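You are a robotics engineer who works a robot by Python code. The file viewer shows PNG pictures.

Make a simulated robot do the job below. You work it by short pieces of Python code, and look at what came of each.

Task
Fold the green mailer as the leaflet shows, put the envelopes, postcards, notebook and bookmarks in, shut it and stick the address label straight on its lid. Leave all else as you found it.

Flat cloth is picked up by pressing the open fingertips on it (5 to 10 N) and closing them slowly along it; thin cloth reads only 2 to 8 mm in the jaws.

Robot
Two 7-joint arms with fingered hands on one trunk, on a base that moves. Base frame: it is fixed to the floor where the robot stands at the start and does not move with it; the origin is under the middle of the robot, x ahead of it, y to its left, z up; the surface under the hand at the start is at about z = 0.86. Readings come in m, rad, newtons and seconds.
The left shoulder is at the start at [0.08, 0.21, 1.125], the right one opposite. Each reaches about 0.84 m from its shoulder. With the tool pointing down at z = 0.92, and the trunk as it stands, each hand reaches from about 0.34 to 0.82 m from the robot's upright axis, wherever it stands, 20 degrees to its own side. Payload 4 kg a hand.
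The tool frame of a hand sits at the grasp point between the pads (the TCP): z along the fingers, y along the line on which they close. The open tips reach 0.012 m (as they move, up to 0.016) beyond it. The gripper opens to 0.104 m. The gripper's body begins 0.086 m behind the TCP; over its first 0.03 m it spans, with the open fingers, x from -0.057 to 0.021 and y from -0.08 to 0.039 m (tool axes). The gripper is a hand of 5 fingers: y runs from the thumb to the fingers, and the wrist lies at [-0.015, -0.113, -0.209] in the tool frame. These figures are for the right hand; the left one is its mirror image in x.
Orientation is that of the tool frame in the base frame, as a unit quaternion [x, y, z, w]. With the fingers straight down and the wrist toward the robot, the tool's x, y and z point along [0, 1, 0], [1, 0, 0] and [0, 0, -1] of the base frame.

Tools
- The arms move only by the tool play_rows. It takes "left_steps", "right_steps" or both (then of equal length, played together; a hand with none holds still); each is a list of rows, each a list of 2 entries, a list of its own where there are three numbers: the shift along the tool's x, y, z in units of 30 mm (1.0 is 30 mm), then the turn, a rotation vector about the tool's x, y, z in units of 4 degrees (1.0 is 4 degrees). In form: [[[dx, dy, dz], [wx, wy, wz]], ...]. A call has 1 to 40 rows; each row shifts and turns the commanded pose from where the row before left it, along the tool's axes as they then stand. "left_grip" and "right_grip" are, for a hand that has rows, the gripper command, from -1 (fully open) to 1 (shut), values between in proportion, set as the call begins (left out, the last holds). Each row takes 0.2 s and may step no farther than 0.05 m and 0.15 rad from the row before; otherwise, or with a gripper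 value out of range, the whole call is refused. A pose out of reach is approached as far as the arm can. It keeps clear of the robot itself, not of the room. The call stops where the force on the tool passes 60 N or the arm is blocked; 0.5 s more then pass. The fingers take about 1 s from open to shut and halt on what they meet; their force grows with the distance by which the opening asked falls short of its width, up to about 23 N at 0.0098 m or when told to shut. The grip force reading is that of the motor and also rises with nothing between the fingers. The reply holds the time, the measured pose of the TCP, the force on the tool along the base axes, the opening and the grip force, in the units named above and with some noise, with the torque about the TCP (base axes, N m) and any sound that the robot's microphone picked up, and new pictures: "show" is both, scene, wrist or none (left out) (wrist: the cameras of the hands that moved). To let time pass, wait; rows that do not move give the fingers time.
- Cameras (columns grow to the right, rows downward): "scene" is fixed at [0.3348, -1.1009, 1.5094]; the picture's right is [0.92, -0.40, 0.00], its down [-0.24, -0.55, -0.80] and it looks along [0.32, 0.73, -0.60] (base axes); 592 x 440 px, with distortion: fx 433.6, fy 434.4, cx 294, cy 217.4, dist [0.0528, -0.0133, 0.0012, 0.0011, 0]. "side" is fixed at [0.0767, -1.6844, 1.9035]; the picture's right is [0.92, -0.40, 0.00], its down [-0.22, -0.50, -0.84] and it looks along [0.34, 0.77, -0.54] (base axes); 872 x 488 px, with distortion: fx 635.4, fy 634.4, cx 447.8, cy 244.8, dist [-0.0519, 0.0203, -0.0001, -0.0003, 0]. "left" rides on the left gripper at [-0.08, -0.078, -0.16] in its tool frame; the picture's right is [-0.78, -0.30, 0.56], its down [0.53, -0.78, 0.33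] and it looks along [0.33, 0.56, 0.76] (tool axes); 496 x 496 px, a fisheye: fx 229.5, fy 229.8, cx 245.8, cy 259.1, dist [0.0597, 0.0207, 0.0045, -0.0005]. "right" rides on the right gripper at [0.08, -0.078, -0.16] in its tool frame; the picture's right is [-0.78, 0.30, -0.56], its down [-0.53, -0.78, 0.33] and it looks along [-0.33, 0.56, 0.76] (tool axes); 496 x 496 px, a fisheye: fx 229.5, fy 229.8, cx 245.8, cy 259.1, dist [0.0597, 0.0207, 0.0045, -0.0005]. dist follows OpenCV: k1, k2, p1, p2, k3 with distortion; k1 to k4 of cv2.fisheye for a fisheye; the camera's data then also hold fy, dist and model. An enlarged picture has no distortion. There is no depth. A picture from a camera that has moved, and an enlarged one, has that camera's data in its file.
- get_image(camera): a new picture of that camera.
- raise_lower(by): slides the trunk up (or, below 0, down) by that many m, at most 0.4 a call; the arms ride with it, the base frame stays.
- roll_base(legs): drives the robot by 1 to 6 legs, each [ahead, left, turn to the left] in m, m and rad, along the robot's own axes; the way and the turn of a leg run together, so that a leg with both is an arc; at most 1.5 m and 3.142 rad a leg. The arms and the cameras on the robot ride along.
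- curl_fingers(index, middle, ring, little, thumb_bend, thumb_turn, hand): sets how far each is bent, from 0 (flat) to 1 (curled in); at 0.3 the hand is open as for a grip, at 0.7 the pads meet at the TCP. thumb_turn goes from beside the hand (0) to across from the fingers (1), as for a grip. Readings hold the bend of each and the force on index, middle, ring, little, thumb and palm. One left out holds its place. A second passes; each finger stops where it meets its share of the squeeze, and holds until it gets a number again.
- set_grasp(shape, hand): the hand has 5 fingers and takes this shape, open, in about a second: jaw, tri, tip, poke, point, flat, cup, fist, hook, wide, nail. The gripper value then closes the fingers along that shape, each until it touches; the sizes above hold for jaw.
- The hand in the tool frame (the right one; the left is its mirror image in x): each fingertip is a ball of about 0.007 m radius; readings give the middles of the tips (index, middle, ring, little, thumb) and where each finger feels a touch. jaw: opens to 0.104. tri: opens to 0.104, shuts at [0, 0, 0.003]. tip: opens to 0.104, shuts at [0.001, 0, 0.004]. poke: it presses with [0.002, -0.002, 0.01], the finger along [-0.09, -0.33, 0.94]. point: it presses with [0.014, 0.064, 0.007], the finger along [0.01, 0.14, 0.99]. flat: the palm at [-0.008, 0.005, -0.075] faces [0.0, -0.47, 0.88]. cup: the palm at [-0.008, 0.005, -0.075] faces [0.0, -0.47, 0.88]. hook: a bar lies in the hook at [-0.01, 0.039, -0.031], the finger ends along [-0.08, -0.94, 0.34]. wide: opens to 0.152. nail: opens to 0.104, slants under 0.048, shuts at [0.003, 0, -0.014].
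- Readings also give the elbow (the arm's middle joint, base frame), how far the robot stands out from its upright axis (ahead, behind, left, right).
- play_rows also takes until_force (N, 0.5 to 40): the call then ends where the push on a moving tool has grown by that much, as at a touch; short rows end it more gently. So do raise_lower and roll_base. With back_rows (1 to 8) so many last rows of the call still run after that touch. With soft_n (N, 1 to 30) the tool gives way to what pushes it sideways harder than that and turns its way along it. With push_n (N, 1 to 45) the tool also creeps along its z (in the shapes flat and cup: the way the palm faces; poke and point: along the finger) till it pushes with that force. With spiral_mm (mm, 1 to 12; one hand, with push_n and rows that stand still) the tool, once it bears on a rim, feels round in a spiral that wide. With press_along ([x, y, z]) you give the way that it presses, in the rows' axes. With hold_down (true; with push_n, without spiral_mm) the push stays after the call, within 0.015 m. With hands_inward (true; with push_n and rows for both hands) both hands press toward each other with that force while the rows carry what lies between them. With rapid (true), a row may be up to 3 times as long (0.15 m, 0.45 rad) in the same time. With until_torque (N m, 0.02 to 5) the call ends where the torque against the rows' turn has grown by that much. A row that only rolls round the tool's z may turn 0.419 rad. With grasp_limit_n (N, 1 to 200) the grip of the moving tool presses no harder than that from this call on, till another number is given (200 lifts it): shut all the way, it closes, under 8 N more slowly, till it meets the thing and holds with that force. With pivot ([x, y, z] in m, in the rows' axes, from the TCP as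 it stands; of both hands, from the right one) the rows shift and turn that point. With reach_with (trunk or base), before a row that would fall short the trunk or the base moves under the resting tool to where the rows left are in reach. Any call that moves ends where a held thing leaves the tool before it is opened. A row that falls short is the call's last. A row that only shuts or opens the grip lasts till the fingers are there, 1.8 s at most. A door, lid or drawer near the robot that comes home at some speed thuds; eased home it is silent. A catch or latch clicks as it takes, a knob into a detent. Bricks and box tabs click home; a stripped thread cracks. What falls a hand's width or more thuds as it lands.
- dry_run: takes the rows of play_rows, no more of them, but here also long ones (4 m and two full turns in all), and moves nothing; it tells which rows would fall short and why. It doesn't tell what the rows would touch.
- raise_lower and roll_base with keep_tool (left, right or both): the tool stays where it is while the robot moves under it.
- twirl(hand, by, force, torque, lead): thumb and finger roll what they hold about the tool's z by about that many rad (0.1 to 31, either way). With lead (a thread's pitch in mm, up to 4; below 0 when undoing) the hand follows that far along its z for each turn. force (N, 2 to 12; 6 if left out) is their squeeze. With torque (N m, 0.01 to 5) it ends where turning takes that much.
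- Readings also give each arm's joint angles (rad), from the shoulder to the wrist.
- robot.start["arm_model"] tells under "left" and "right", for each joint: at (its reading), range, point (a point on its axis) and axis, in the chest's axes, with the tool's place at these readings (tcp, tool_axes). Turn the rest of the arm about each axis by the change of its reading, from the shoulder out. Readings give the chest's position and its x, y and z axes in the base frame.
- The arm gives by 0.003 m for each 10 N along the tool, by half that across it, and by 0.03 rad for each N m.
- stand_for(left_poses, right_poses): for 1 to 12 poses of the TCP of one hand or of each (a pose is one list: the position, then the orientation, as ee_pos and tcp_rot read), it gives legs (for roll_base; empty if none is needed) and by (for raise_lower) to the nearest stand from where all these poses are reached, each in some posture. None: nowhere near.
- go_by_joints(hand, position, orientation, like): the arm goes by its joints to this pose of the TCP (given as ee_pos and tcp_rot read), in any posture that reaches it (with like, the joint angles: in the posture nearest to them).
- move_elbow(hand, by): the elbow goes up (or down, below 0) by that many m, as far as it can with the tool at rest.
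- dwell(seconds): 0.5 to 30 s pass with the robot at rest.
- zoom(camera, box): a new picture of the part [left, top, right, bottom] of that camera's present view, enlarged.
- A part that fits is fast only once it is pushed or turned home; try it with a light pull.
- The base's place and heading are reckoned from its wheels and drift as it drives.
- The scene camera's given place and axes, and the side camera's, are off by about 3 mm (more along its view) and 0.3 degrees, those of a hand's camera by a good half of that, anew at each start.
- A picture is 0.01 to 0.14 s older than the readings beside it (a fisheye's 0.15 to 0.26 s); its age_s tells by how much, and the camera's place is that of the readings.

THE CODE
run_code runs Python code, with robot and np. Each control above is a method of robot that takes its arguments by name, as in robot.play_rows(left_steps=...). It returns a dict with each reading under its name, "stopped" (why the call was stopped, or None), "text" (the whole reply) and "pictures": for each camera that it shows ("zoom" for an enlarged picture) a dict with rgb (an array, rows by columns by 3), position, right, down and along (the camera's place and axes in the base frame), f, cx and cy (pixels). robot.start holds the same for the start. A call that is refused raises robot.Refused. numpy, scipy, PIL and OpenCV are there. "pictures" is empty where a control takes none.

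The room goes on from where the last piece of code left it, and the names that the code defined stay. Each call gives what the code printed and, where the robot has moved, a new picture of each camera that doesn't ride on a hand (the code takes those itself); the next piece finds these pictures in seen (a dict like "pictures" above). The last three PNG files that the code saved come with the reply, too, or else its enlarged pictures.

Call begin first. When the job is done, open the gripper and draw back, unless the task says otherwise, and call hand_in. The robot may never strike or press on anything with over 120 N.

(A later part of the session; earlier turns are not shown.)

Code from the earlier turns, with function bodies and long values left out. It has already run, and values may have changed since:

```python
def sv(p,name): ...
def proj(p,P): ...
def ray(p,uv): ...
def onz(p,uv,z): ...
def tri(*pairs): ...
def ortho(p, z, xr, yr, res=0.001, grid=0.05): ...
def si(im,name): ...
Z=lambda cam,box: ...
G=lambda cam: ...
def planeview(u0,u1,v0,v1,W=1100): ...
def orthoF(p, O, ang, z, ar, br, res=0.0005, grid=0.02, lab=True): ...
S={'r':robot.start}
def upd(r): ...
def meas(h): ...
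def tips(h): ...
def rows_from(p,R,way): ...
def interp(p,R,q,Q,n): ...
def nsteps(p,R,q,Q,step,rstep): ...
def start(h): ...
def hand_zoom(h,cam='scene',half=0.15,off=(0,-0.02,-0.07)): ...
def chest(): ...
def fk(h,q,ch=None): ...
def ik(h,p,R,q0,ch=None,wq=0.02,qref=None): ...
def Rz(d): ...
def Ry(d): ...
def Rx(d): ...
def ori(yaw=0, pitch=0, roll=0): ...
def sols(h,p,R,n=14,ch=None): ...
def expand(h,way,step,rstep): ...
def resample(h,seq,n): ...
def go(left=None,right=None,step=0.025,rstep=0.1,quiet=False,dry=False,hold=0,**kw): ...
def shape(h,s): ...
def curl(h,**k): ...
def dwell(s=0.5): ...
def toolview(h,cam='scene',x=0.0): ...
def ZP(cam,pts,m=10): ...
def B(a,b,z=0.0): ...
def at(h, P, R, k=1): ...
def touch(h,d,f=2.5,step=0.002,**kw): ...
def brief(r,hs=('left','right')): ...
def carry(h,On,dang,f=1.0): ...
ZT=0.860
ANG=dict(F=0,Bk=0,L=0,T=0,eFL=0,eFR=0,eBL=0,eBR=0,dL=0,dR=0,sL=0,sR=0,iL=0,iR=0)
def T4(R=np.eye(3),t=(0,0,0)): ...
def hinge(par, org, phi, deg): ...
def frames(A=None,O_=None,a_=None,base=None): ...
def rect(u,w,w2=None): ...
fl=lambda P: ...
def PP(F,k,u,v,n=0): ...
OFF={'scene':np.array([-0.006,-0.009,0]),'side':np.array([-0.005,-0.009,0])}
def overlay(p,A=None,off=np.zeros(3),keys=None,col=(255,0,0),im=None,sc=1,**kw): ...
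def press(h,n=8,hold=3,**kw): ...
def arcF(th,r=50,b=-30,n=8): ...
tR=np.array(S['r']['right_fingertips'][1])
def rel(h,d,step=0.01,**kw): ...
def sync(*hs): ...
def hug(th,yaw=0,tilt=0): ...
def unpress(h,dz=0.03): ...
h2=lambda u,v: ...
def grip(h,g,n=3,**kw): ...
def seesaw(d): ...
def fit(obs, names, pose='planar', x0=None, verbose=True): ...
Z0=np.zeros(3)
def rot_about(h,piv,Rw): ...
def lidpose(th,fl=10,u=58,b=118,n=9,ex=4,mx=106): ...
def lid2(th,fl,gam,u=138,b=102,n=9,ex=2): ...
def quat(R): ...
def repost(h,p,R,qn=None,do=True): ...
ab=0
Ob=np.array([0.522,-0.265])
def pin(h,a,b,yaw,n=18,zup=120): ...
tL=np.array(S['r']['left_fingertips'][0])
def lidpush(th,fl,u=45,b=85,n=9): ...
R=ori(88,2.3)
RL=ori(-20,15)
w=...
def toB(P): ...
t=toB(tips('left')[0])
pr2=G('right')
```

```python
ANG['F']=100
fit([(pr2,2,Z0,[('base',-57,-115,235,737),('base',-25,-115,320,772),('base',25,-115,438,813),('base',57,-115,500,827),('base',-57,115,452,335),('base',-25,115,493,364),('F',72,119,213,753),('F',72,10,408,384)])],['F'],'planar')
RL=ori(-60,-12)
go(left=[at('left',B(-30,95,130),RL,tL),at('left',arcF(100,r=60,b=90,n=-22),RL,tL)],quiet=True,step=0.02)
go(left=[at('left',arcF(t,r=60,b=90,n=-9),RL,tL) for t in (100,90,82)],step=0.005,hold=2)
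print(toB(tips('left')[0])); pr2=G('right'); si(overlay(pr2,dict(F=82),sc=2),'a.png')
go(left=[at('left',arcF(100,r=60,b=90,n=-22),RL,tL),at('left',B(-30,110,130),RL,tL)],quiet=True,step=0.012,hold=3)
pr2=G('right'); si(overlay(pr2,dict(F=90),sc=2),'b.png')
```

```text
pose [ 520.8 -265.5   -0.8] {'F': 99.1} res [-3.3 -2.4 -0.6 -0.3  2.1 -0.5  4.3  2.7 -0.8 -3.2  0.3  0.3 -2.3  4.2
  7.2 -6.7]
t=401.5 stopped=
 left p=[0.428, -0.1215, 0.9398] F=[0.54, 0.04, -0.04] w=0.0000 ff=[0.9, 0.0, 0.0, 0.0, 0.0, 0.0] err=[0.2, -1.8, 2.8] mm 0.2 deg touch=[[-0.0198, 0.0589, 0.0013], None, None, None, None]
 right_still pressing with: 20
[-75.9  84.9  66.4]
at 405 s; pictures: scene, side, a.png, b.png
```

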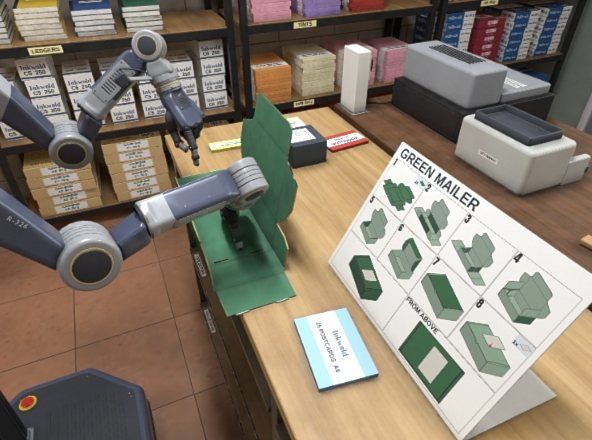

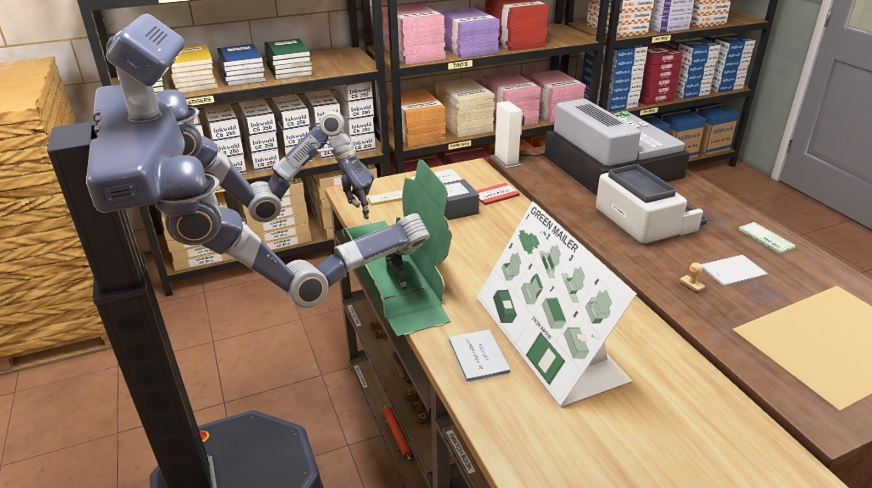

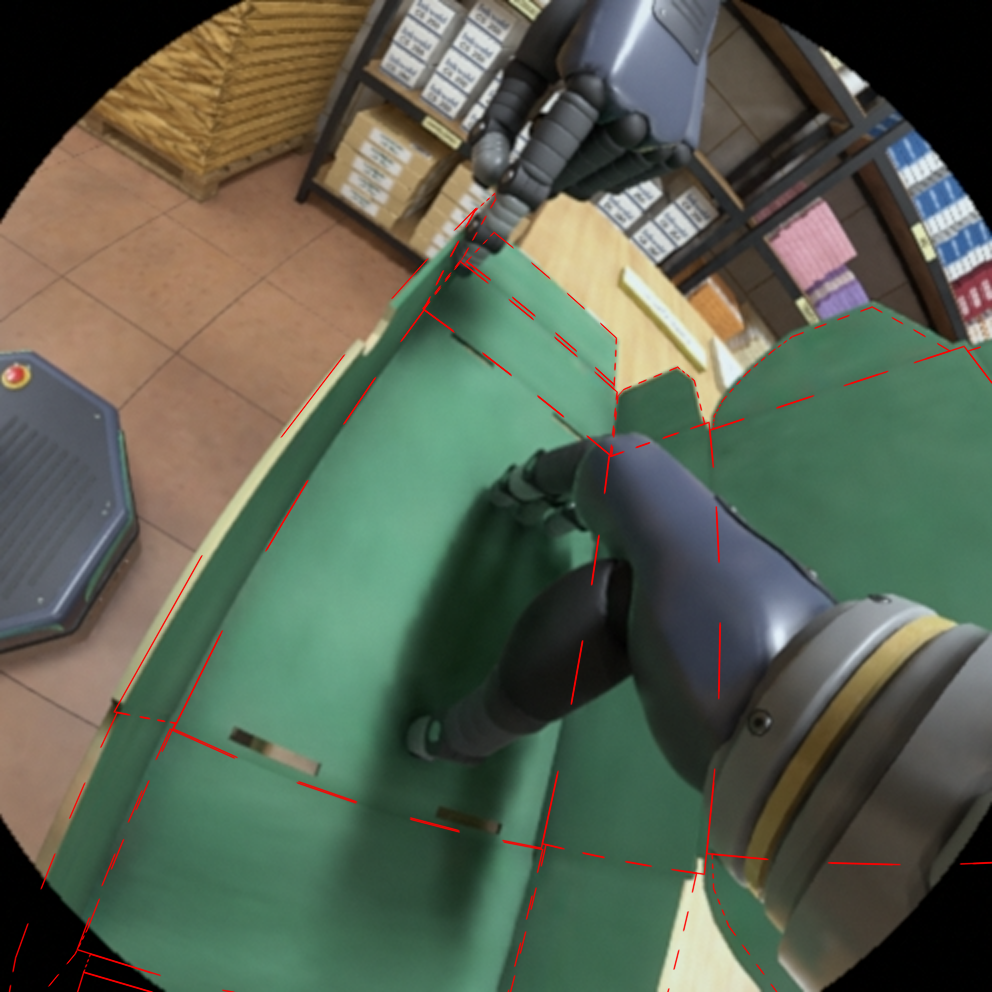

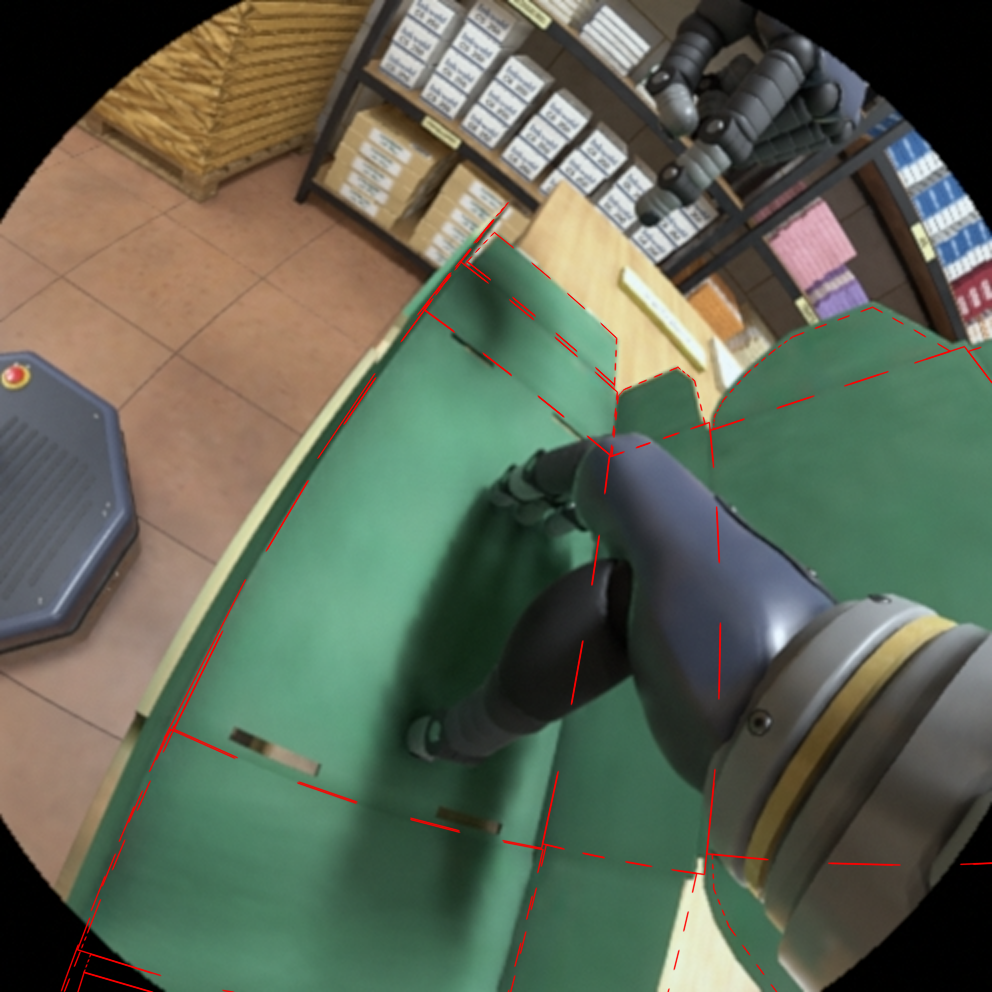

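```python
ANG['F']=87; Ob=np.array([0.5215,-0.2655]); ab=-0.3
go(left=at('left',B(-10,240,190),ori(-60,10),tL),quiet=True)
unpress('right',0.09)
R=ori(22,0); tm=np.array([-0.011,0.059,0.004])
go(right=[at('right',B(-20,-10,125),R,tm)],quiet=True)
go(right=[at('right',B(-20,-10,22),R,tm)],step=0.015,until_force=3)
touch('right',[0,0,-0.02],3); press('right',18,hold=5,hold_down=True,press_along=(R.T@[0,0,-1]).tolist())
curl('left',index=0.3,middle=0.3,ring=0.3,little=0.2,thumb_bend=0.3,thumb_turn=0.0); r=dwell(1); tL=np.array(r['left_fingertips'][0]); print(tL); sync('left')
w0=[lid2(77,0,5,b=215,n=25),lid2(77,0,5,n=25)]
w1=[lid2(*a) for a in ((77,0,5),(88,5,15),(100,8,28),(110,9,36),(117,9,42))]
go(left=w0+w1,dry=True)
si(overlay(G('right'),sc=2),'b.png')
```

```text
t=419.0 stopped=
 right p=[0.4429, -0.2858, 0.8848] F=[-0.5, 0.2, -0.5] w=0.0968 ff=[0.0, 0.0, 0.0, 0.0, 0.1, 0.1] err=[0.3, 1.5, -1.2] mm 0.5 deg
t=421.4 stopped=stopped in row 9 (right hand): the force on the tool changed by as much as 
 right p=[0.4432, -0.2865, 0.8741] F=[0.3, -1.4, 0.9] w=0.0965 ff=[0.0, 1.6, 0.0, 0.0, 0.0, 0.0] touch=[None, [-0.01, 0.0616, 0.0119], None, None, None]
 stopped in row 9 (right hand): the force on the tool changed by as much as was asked; the commanded pose now lies on the row's line, as far along as the tool got
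t=422.6 stopped=
 right p=[0.4435, -0.2852, 0.872] F=[-2.48, -1.7, 11.39] w=0.0955 ff=[0.0, 17.2, 0.0, 0.1, 0.0, 0.0] touch=[None, [-0.0091, 0.0605, 0.0108], None, None, None]
 right_still pressing with: 18
[-0.0054  0.0593  0.0034]
every row is in reach
left fingertips at the last pose, as now bent (base frame): [[0.493, -0.164, 1.043], [0.495, -0.142, 1.023], [0.502, -0.13, 1.008], [0.518, -0.115, 0.992], [0.401, -0.061, 1.075]]
at 425 s; pictures: scene, side, b.png
```

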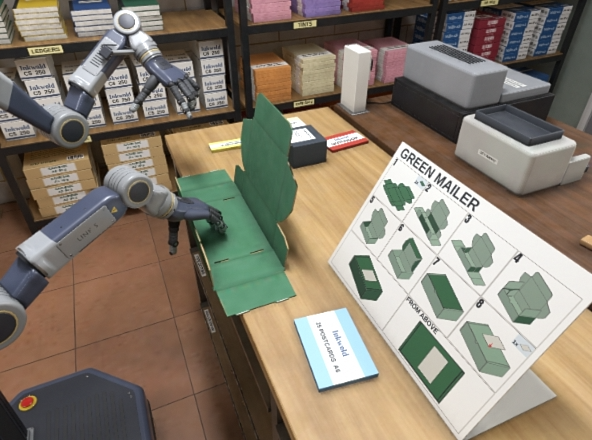

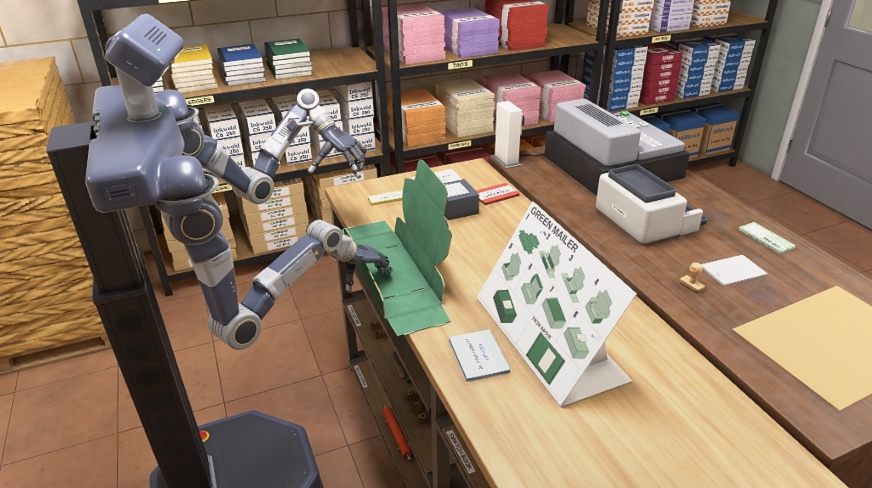

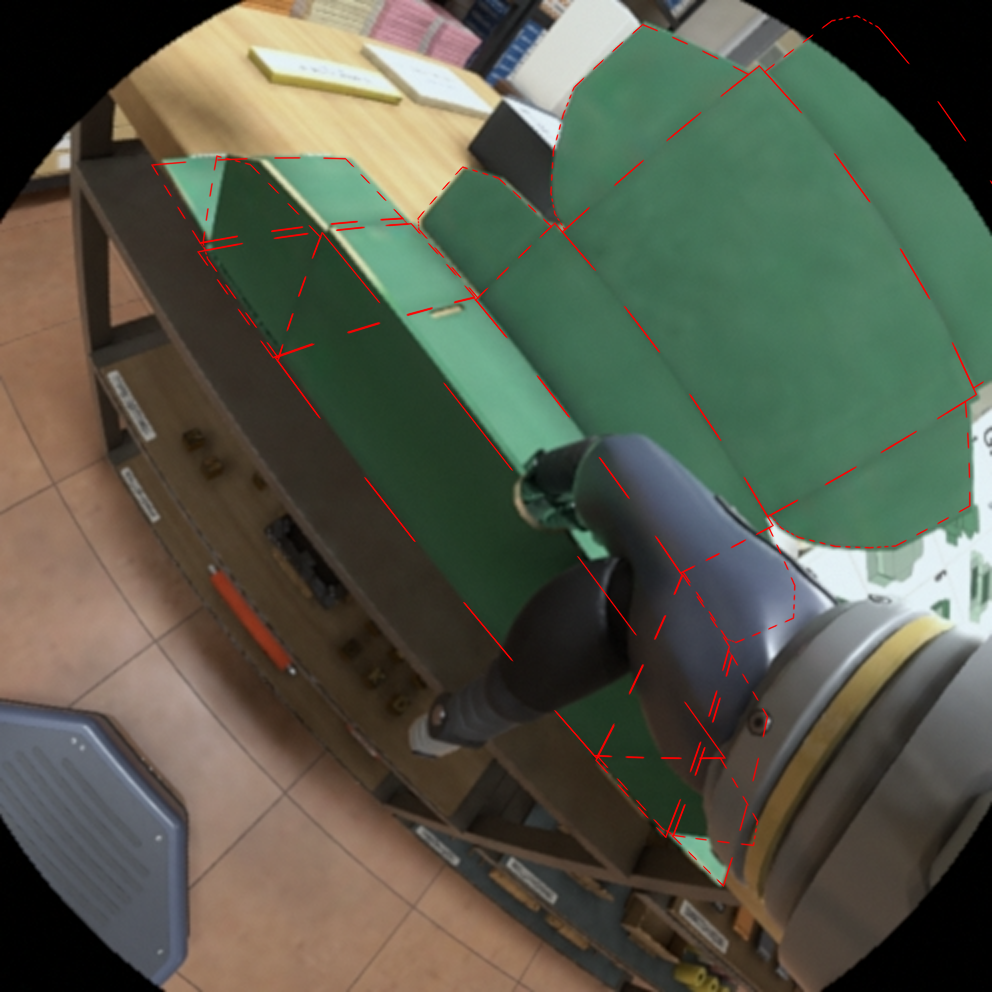

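```python
go(left=w0,step=0.018,quiet=True)
go(left=w1,step=0.012,hold=4); brief(S['r'],['right'])
si(overlay(Z('scene',[130,80,330,320]),dict(Bk=117,L=9),off=OFF['scene'],sc=1.5),'c.png')
go(left=[lid2(*a) for a in ((108,7,36),(98,4,28),(86,2,15),(76,0,8))],step=0.012,quiet=True)
p,R=start('left'); go(left=(p+[0,0.11,0],R),step=0.02,quiet=True,hold=2)
si(overlay(G('right'),dict(Bk=88,L=2),sc=2),'b.png')
si(overlay(Z('scene',[130,80,330,320]),dict(Bk=88,L=2),off=OFF['scene'],sc=1.5),'a.png')
```

```text
t=438.2 stopped=
 left p=[0.4644, -0.1219, 1.0131] F=[0.38, 0.11, 0.32] w=0.1428 ff=[0.2, 0.5, 0.0, 0.1, 0.1, 0.0] err=[0.7, -0.9, 0.1] mm 0.2 deg touch=[None, [0.011, 0.0546, 0.0085], None, None, None]
 right_still pressing with: 18
t=438.2 stopped=
 right p=[0.4457, -0.2857, 0.8706] F=[-0.57, -0.24, 17.47] w=0.1013 ff=[0.0, 17.0, 0.0, 0.0, 0.0, 0.0] touch=[None, [-0.0096, 0.0617, 0.0113], None, None, None]
 right_still pressing with: 18
at 443 s; pictures: scene, side, c.png, b.png, a.png
```

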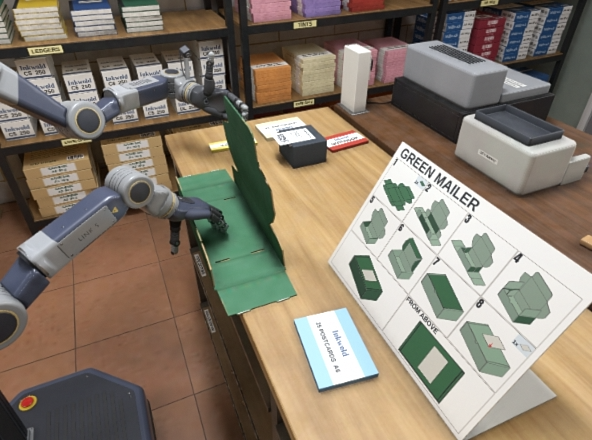

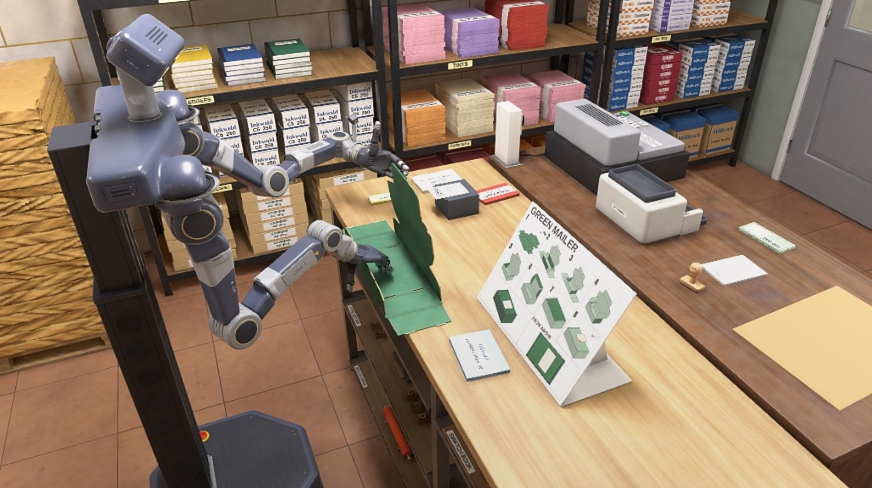

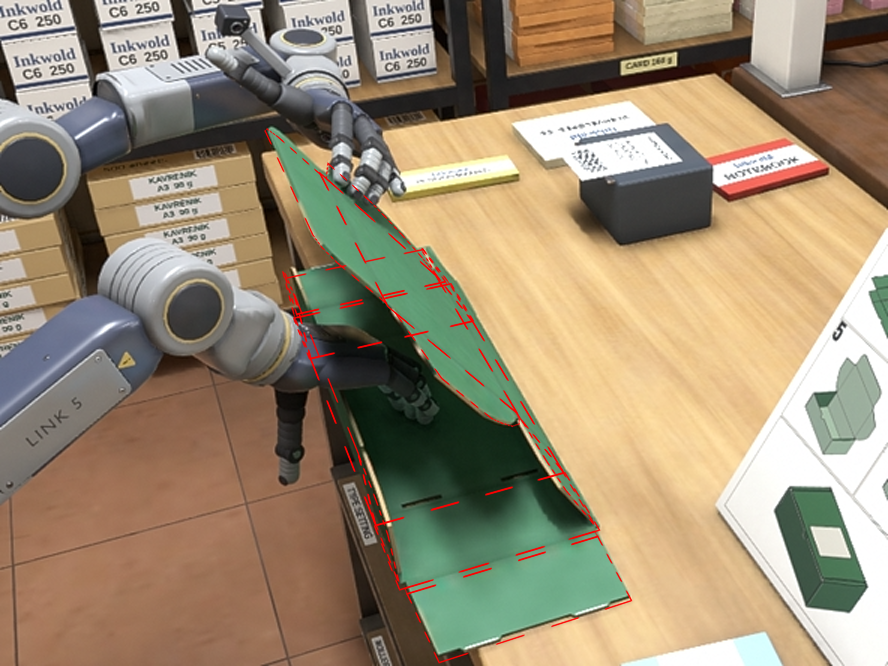

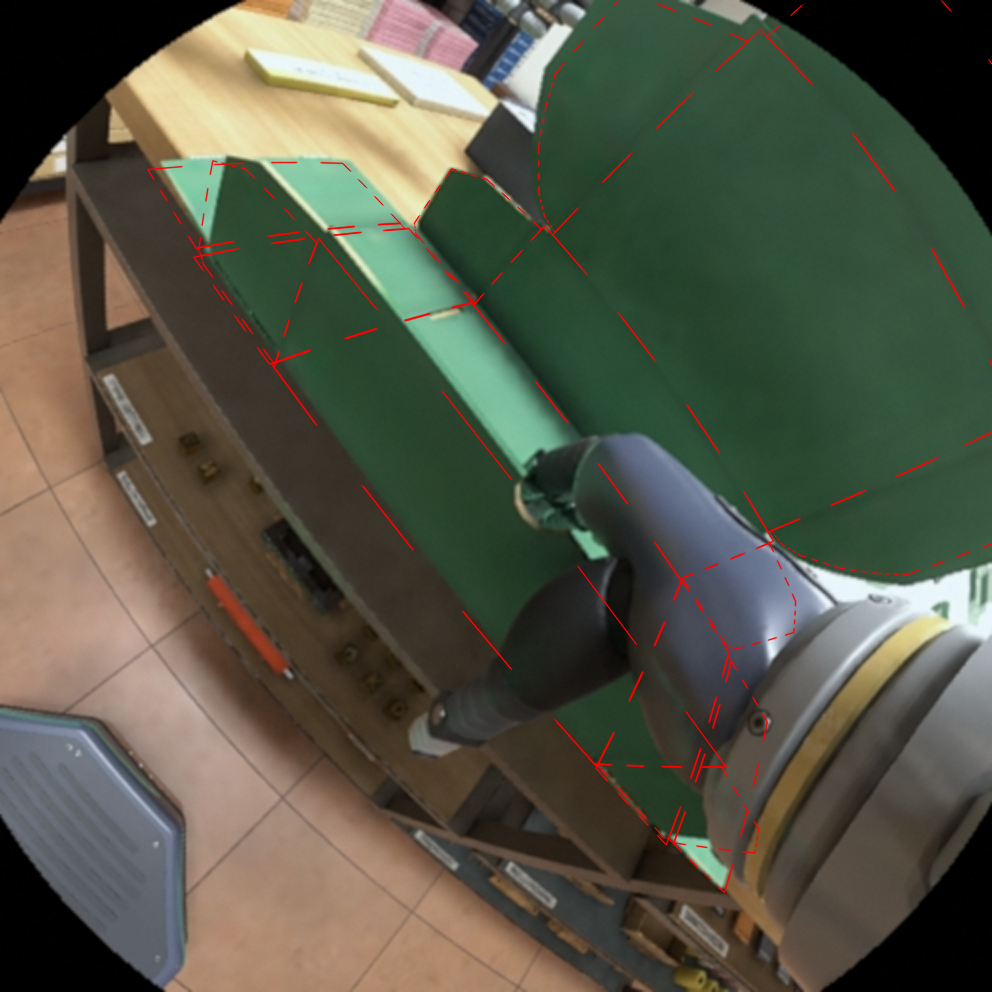

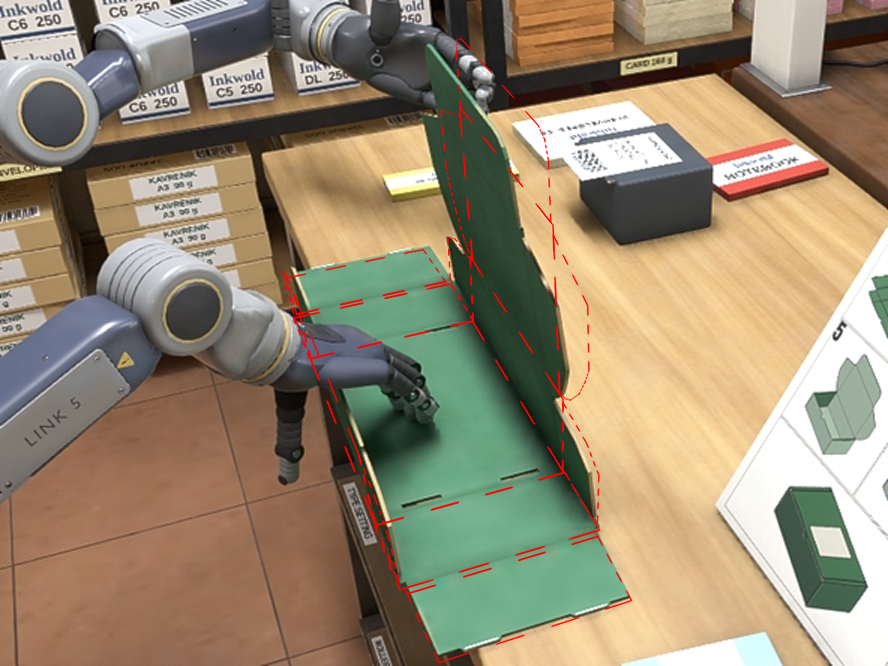

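```python
ANG.update(Bk=91,L=6); Ob=np.array([0.5225,-0.2655]); ab=-0.7
go(left=([0.56,0.03,1.06],ori(-45,5)),quiet=True)
shape('left','point'); r=dwell(1); tL=np.array(r['left_fingertips'][0]); print(tL); sync('left')
def earpose(side,back,phi,r,z,yaw,pitch,n=9,t=None):
    s=1 if side=='left' else -1; k=1 if back else -1; f=np.radians(phi)
    a=k*(78-r*np.sin(f)+n*np.cos(f)); b=s*(119+r*np.cos(f)+n*np.sin(f))
    return at(side,B(a,b,z),ori(ab-s*yaw,pitch),t if t is not None else (tL if s==1 else tR))
w0=[earpose('left',1,0,105,60,45,0,n=20),earpose('left',1,0,62,47,45,0,n=20)]
w1=[earpose('left',1,*a) for a in ((0,62,47,45,0),(20,58,48,45,-2),(45,52,50,45,-5),(70,46,52,45,-8),(90,42,52,42,-10))]
w2=[earpose('left',1,*a) for a in ((110,47,52,36,-10),(128,54,52,30,-10))]
go(left=w0+w1+w2,dry=True)
go(left=w0,step=0.02,hold=1)
si(overlay(G('left'),sc=2),'b.png'); si(overlay(G('right'),sc=2),'a.png')
```

```text
[-0.0145  0.0619 -0.0002]
every row is in reach
left fingertips at the last pose, as now bent (base frame): [[0.553, -0.172, 0.911], [0.516, -0.122, 0.981], [0.522, -0.108, 0.985], [0.528, -0.098, 0.99], [0.529, -0.162, 0.943]]
t=451.9 stopped=
 left p=[0.5885, -0.0293, 0.9059] F=[-0.6, -0.2, 0.6] w=0.0962 ff=[0.0, 0.0, 0.0, 0.1, 0.0, 0.1] err=[-1.3, 2.0, -0.9] mm 0.3 deg
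 right_still pressing with: 18
at 452 s; pictures: scene, side, b.png, a.png
```

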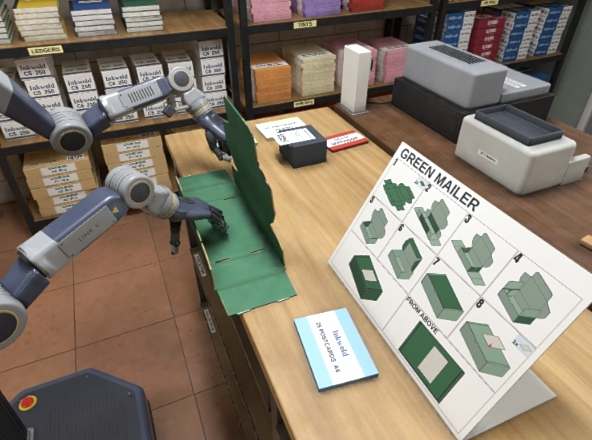

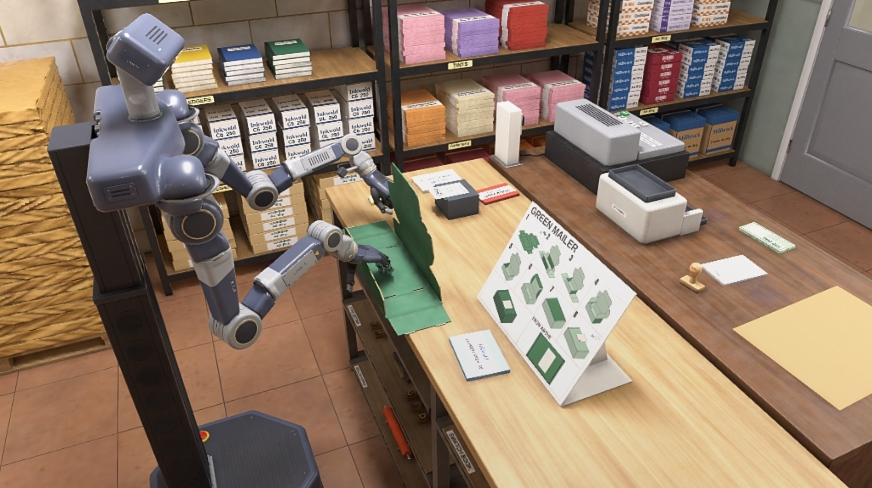

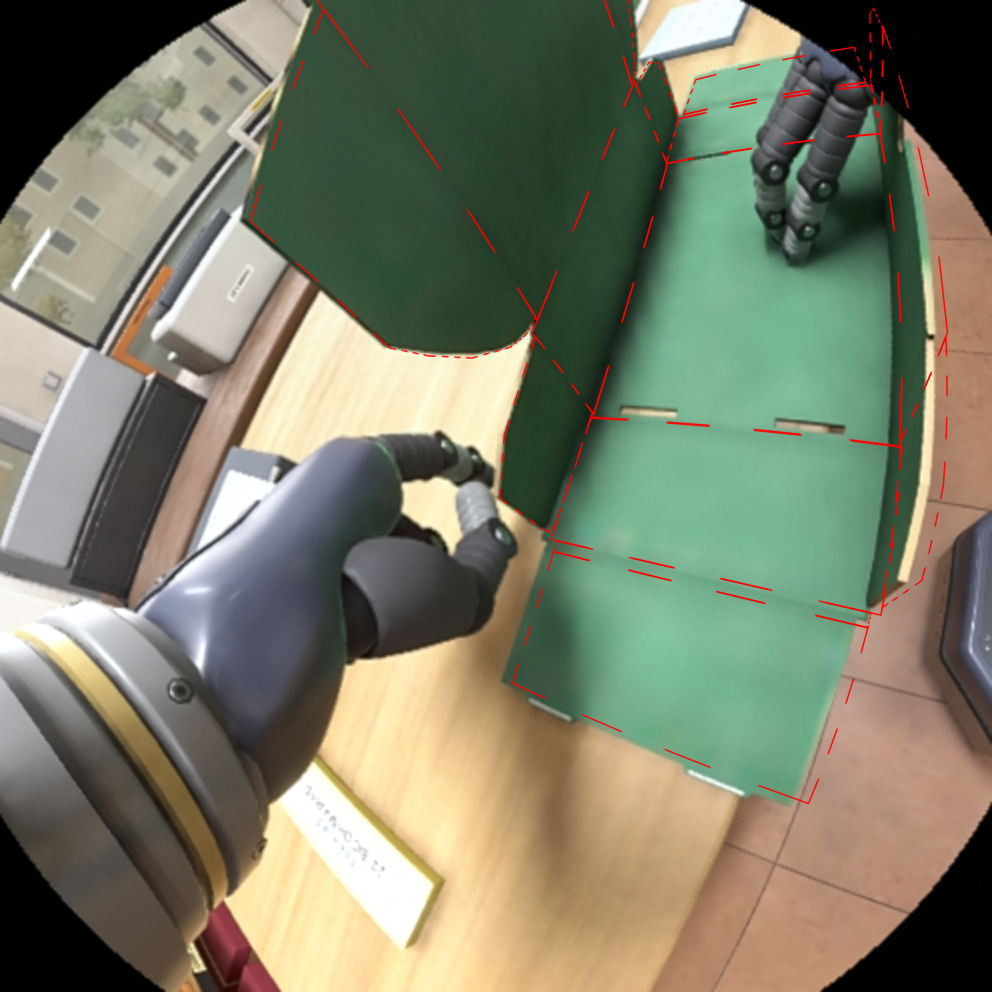

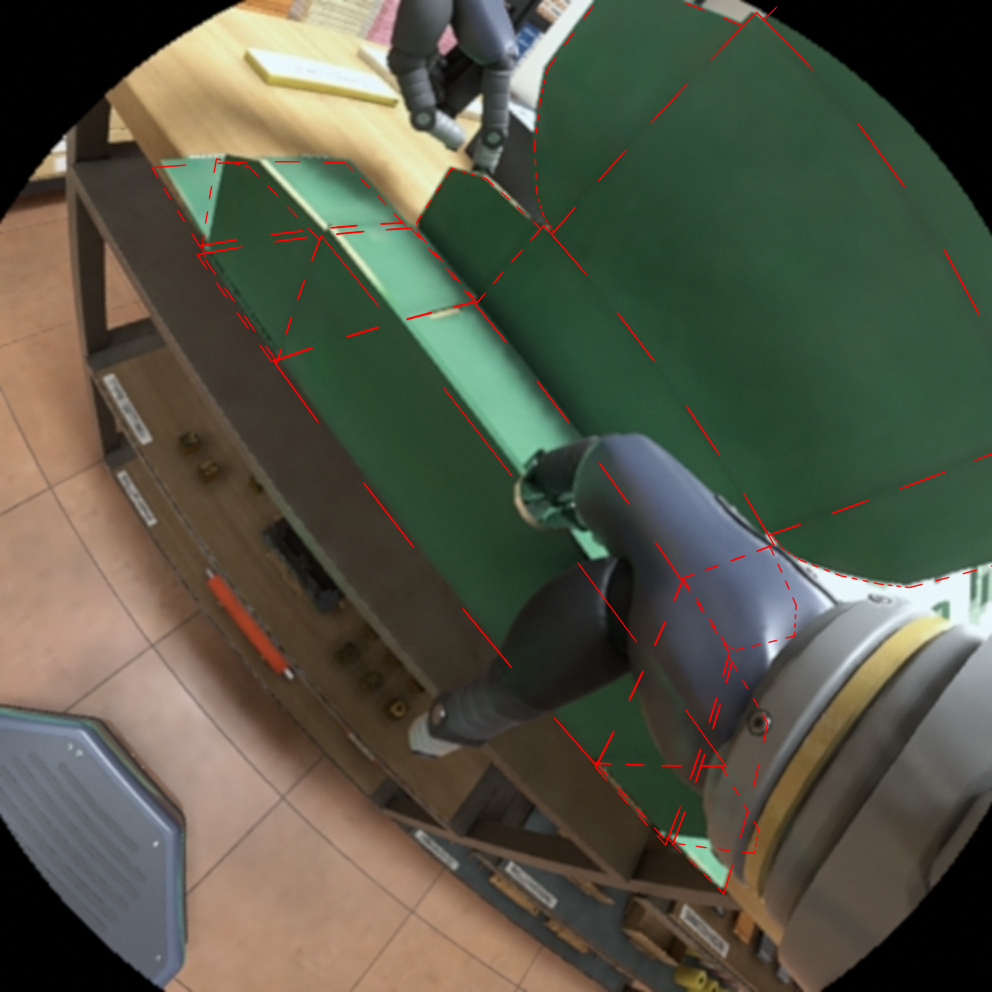

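```python
Ob=np.array([0.5238,-0.2655]); ab=-1.1; ANG['F']=88
w1=[earpose('left',1,*a) for a in ((0,62,47,45,0),(20,58,48,45,-2),(45,52,50,45,-5))]
go(left=w1,step=0.006,hold=2)
si(overlay(G('left'),dict(eBL=45),sc=2),'a.png')
w1=[earpose('left',1,*a) for a in ((70,46,52,45,-8),(90,42,52,42,-10))]
go(left=w1,step=0.006,hold=2)
si(overlay(G('left'),dict(eBL=90),sc=2),'b.png'); si(overlay(G('right'),dict(eBL=90),sc=2),'c.png')
```

```text
t=455.0 stopped=
 left p=[0.5441, -0.0454, 0.9162] F=[5.77, 6.05, 1.12] w=0.0962 ff=[7.6, 0.1, 0.0, 0.1, 0.0, 0.1] err=[1.9, 4.4, 1.0] mm 1.3 deg touch=[[-0.0151, 0.0604, 0.0022], None, None, None, None]
 right_still pressing with: 18
t=457.4 stopped=
 left p=[0.5301, -0.0792, 0.9264] F=[8.18, 10.99, 4.26] w=0.0000 ff=[12.2, 0.0, 0.1, 0.0, 2.2, 0.1] err=[2.5, 6.8, 3.8] mm 2.3 deg touch=[[-0.0169, 0.0634, 0.0033], None, None, None, [-0.0227, -0.0118, -0.0773]]
 right_still pressing with: 18
at 457 s; pictures: scene, side, a.png, b.png, c.png
```

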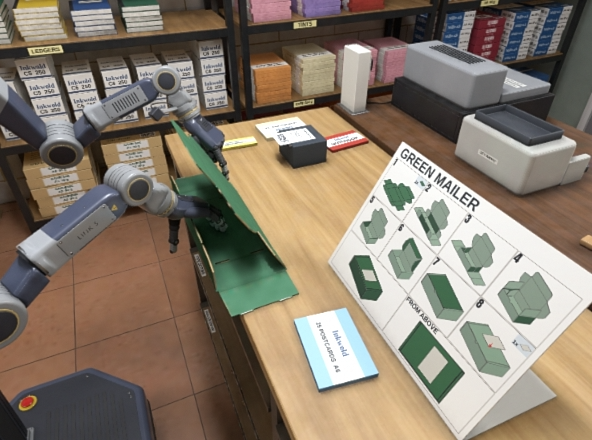

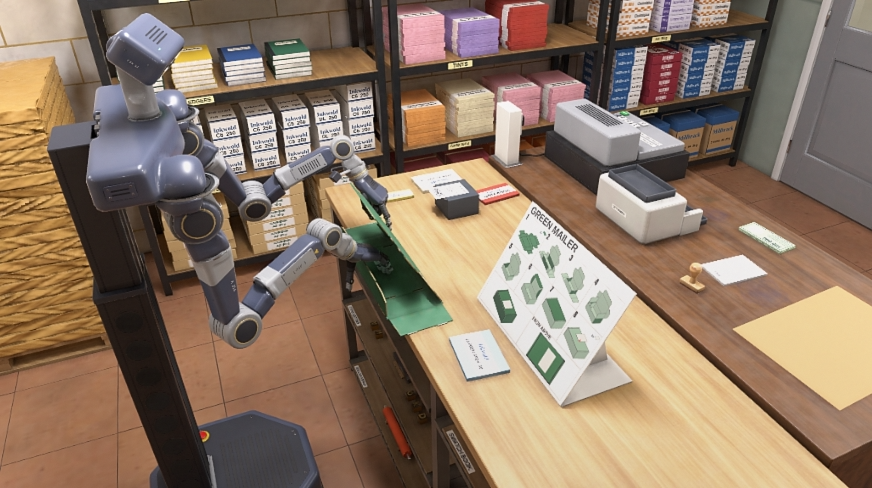

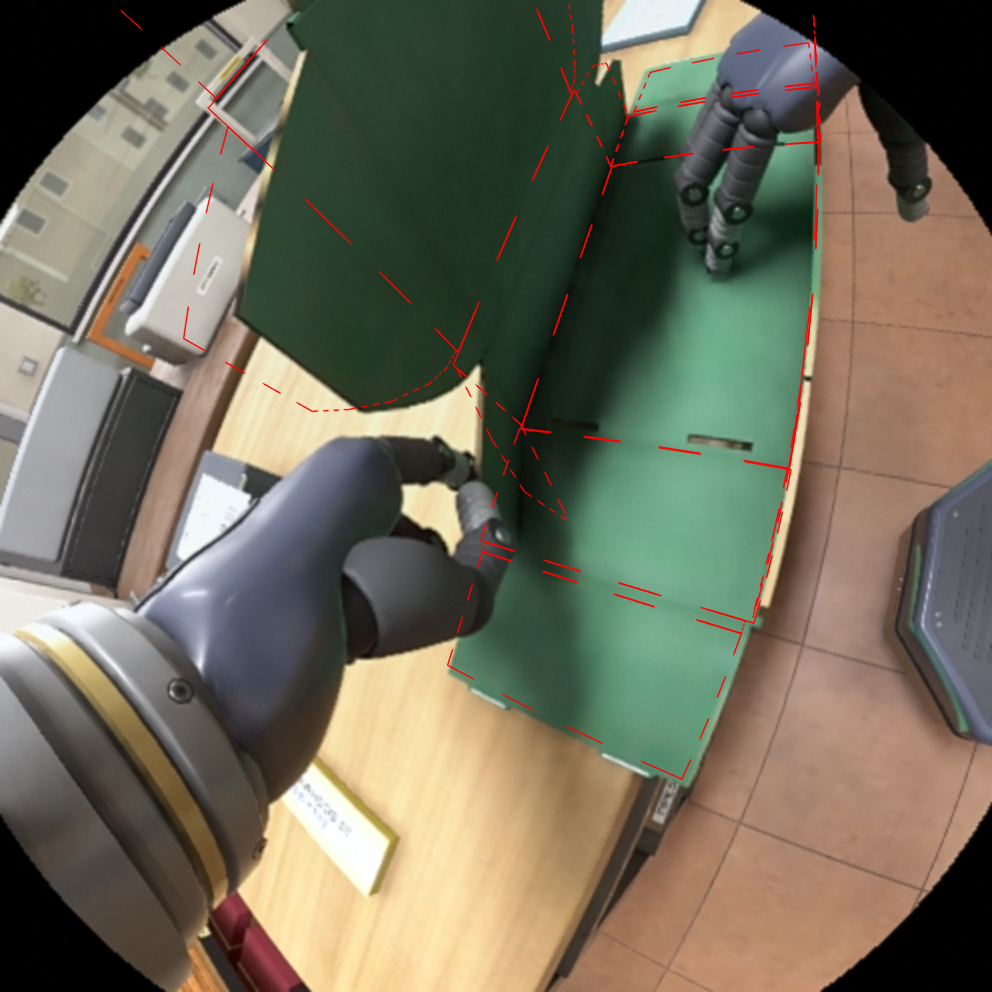

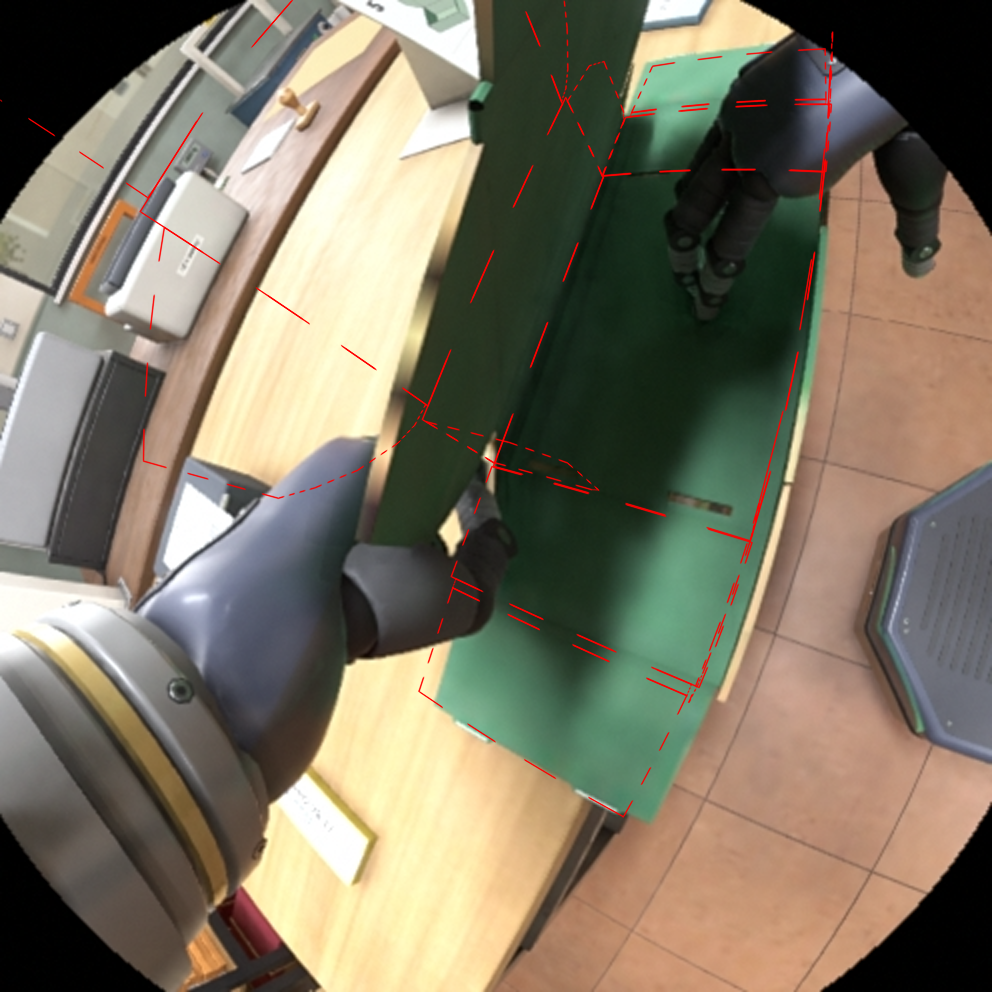

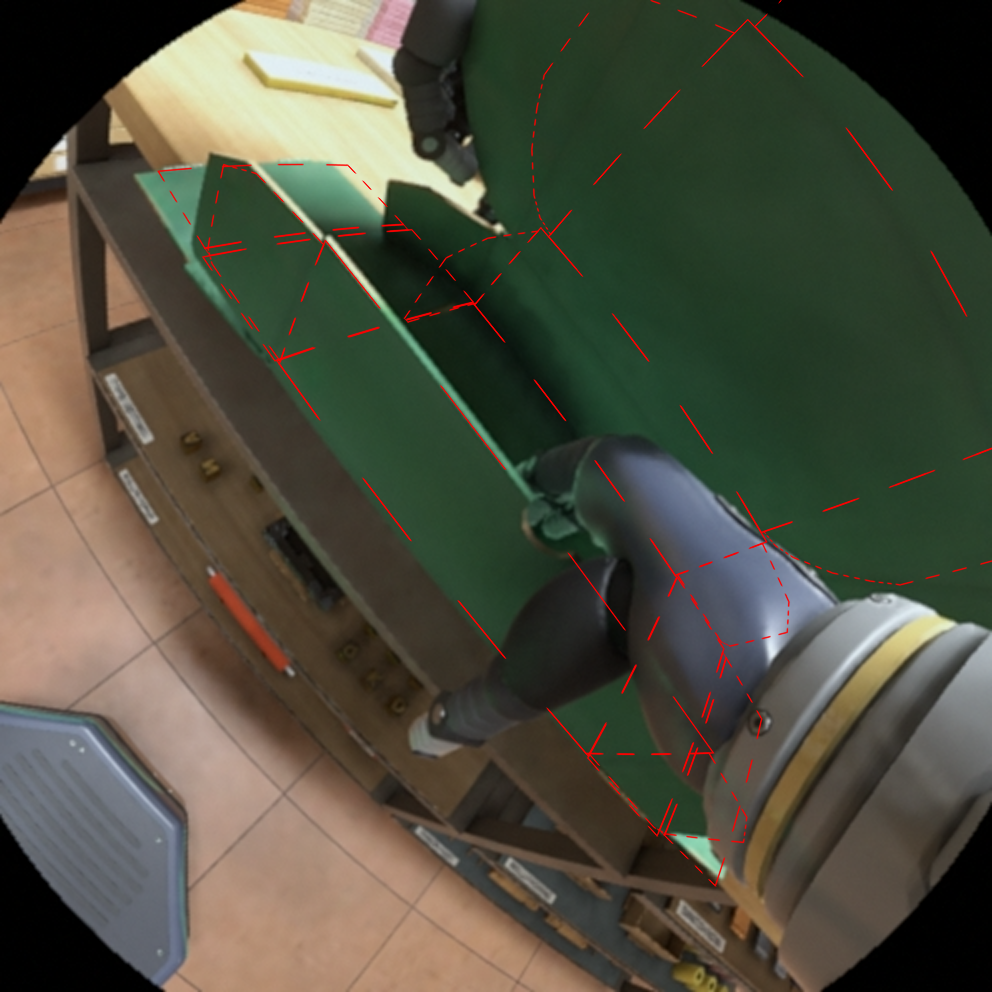

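```python
w=[earpose('left',1,*a) for a in ((70,50,52,45,-8),(45,56,50,45,-5),(20,62,48,45,-2))]+[earpose('left',1,0,66,47,45,0,n=20),earpose('left',1,0,105,60,45,0,n=20)]
go(left=w,step=0.008,hold=2); brief(S['r'],['right'])
pl2=G('left'); pr2=G('right')
si(overlay(pl2,sc=2),'b.png'); si(overlay(pr2,sc=2),'c.png'); si(overlay(Z('scene',[130,80,330,320]),off=OFF['scene'],sc=1.5),'a.png')
```

```text
t=462.4 stopped=
 left p=[0.5928, 0.0103, 0.9199] F=[-0.03, 0.46, -0.22] w=0.0000 ff=[0.0, 0.0, 0.0, 0.0, 0.0, 0.1] err=[-0.8, -0.9, 0.1] mm 0.4 deg
 right_still pressing with: 18
t=462.4 stopped=
 right p=[0.4442, -0.2861, 0.872] F=[-5.22, -1.78, 17.73] w=0.1015 ff=[0.1, 17.9, 0.1, 0.0, 0.0, 0.0] touch=[None, [-0.0097, 0.0624, 0.0108], None, None, None]
 right_still pressing with: 18
at 462 s; pictures: scene, side, b.png, c.png, a.png
```

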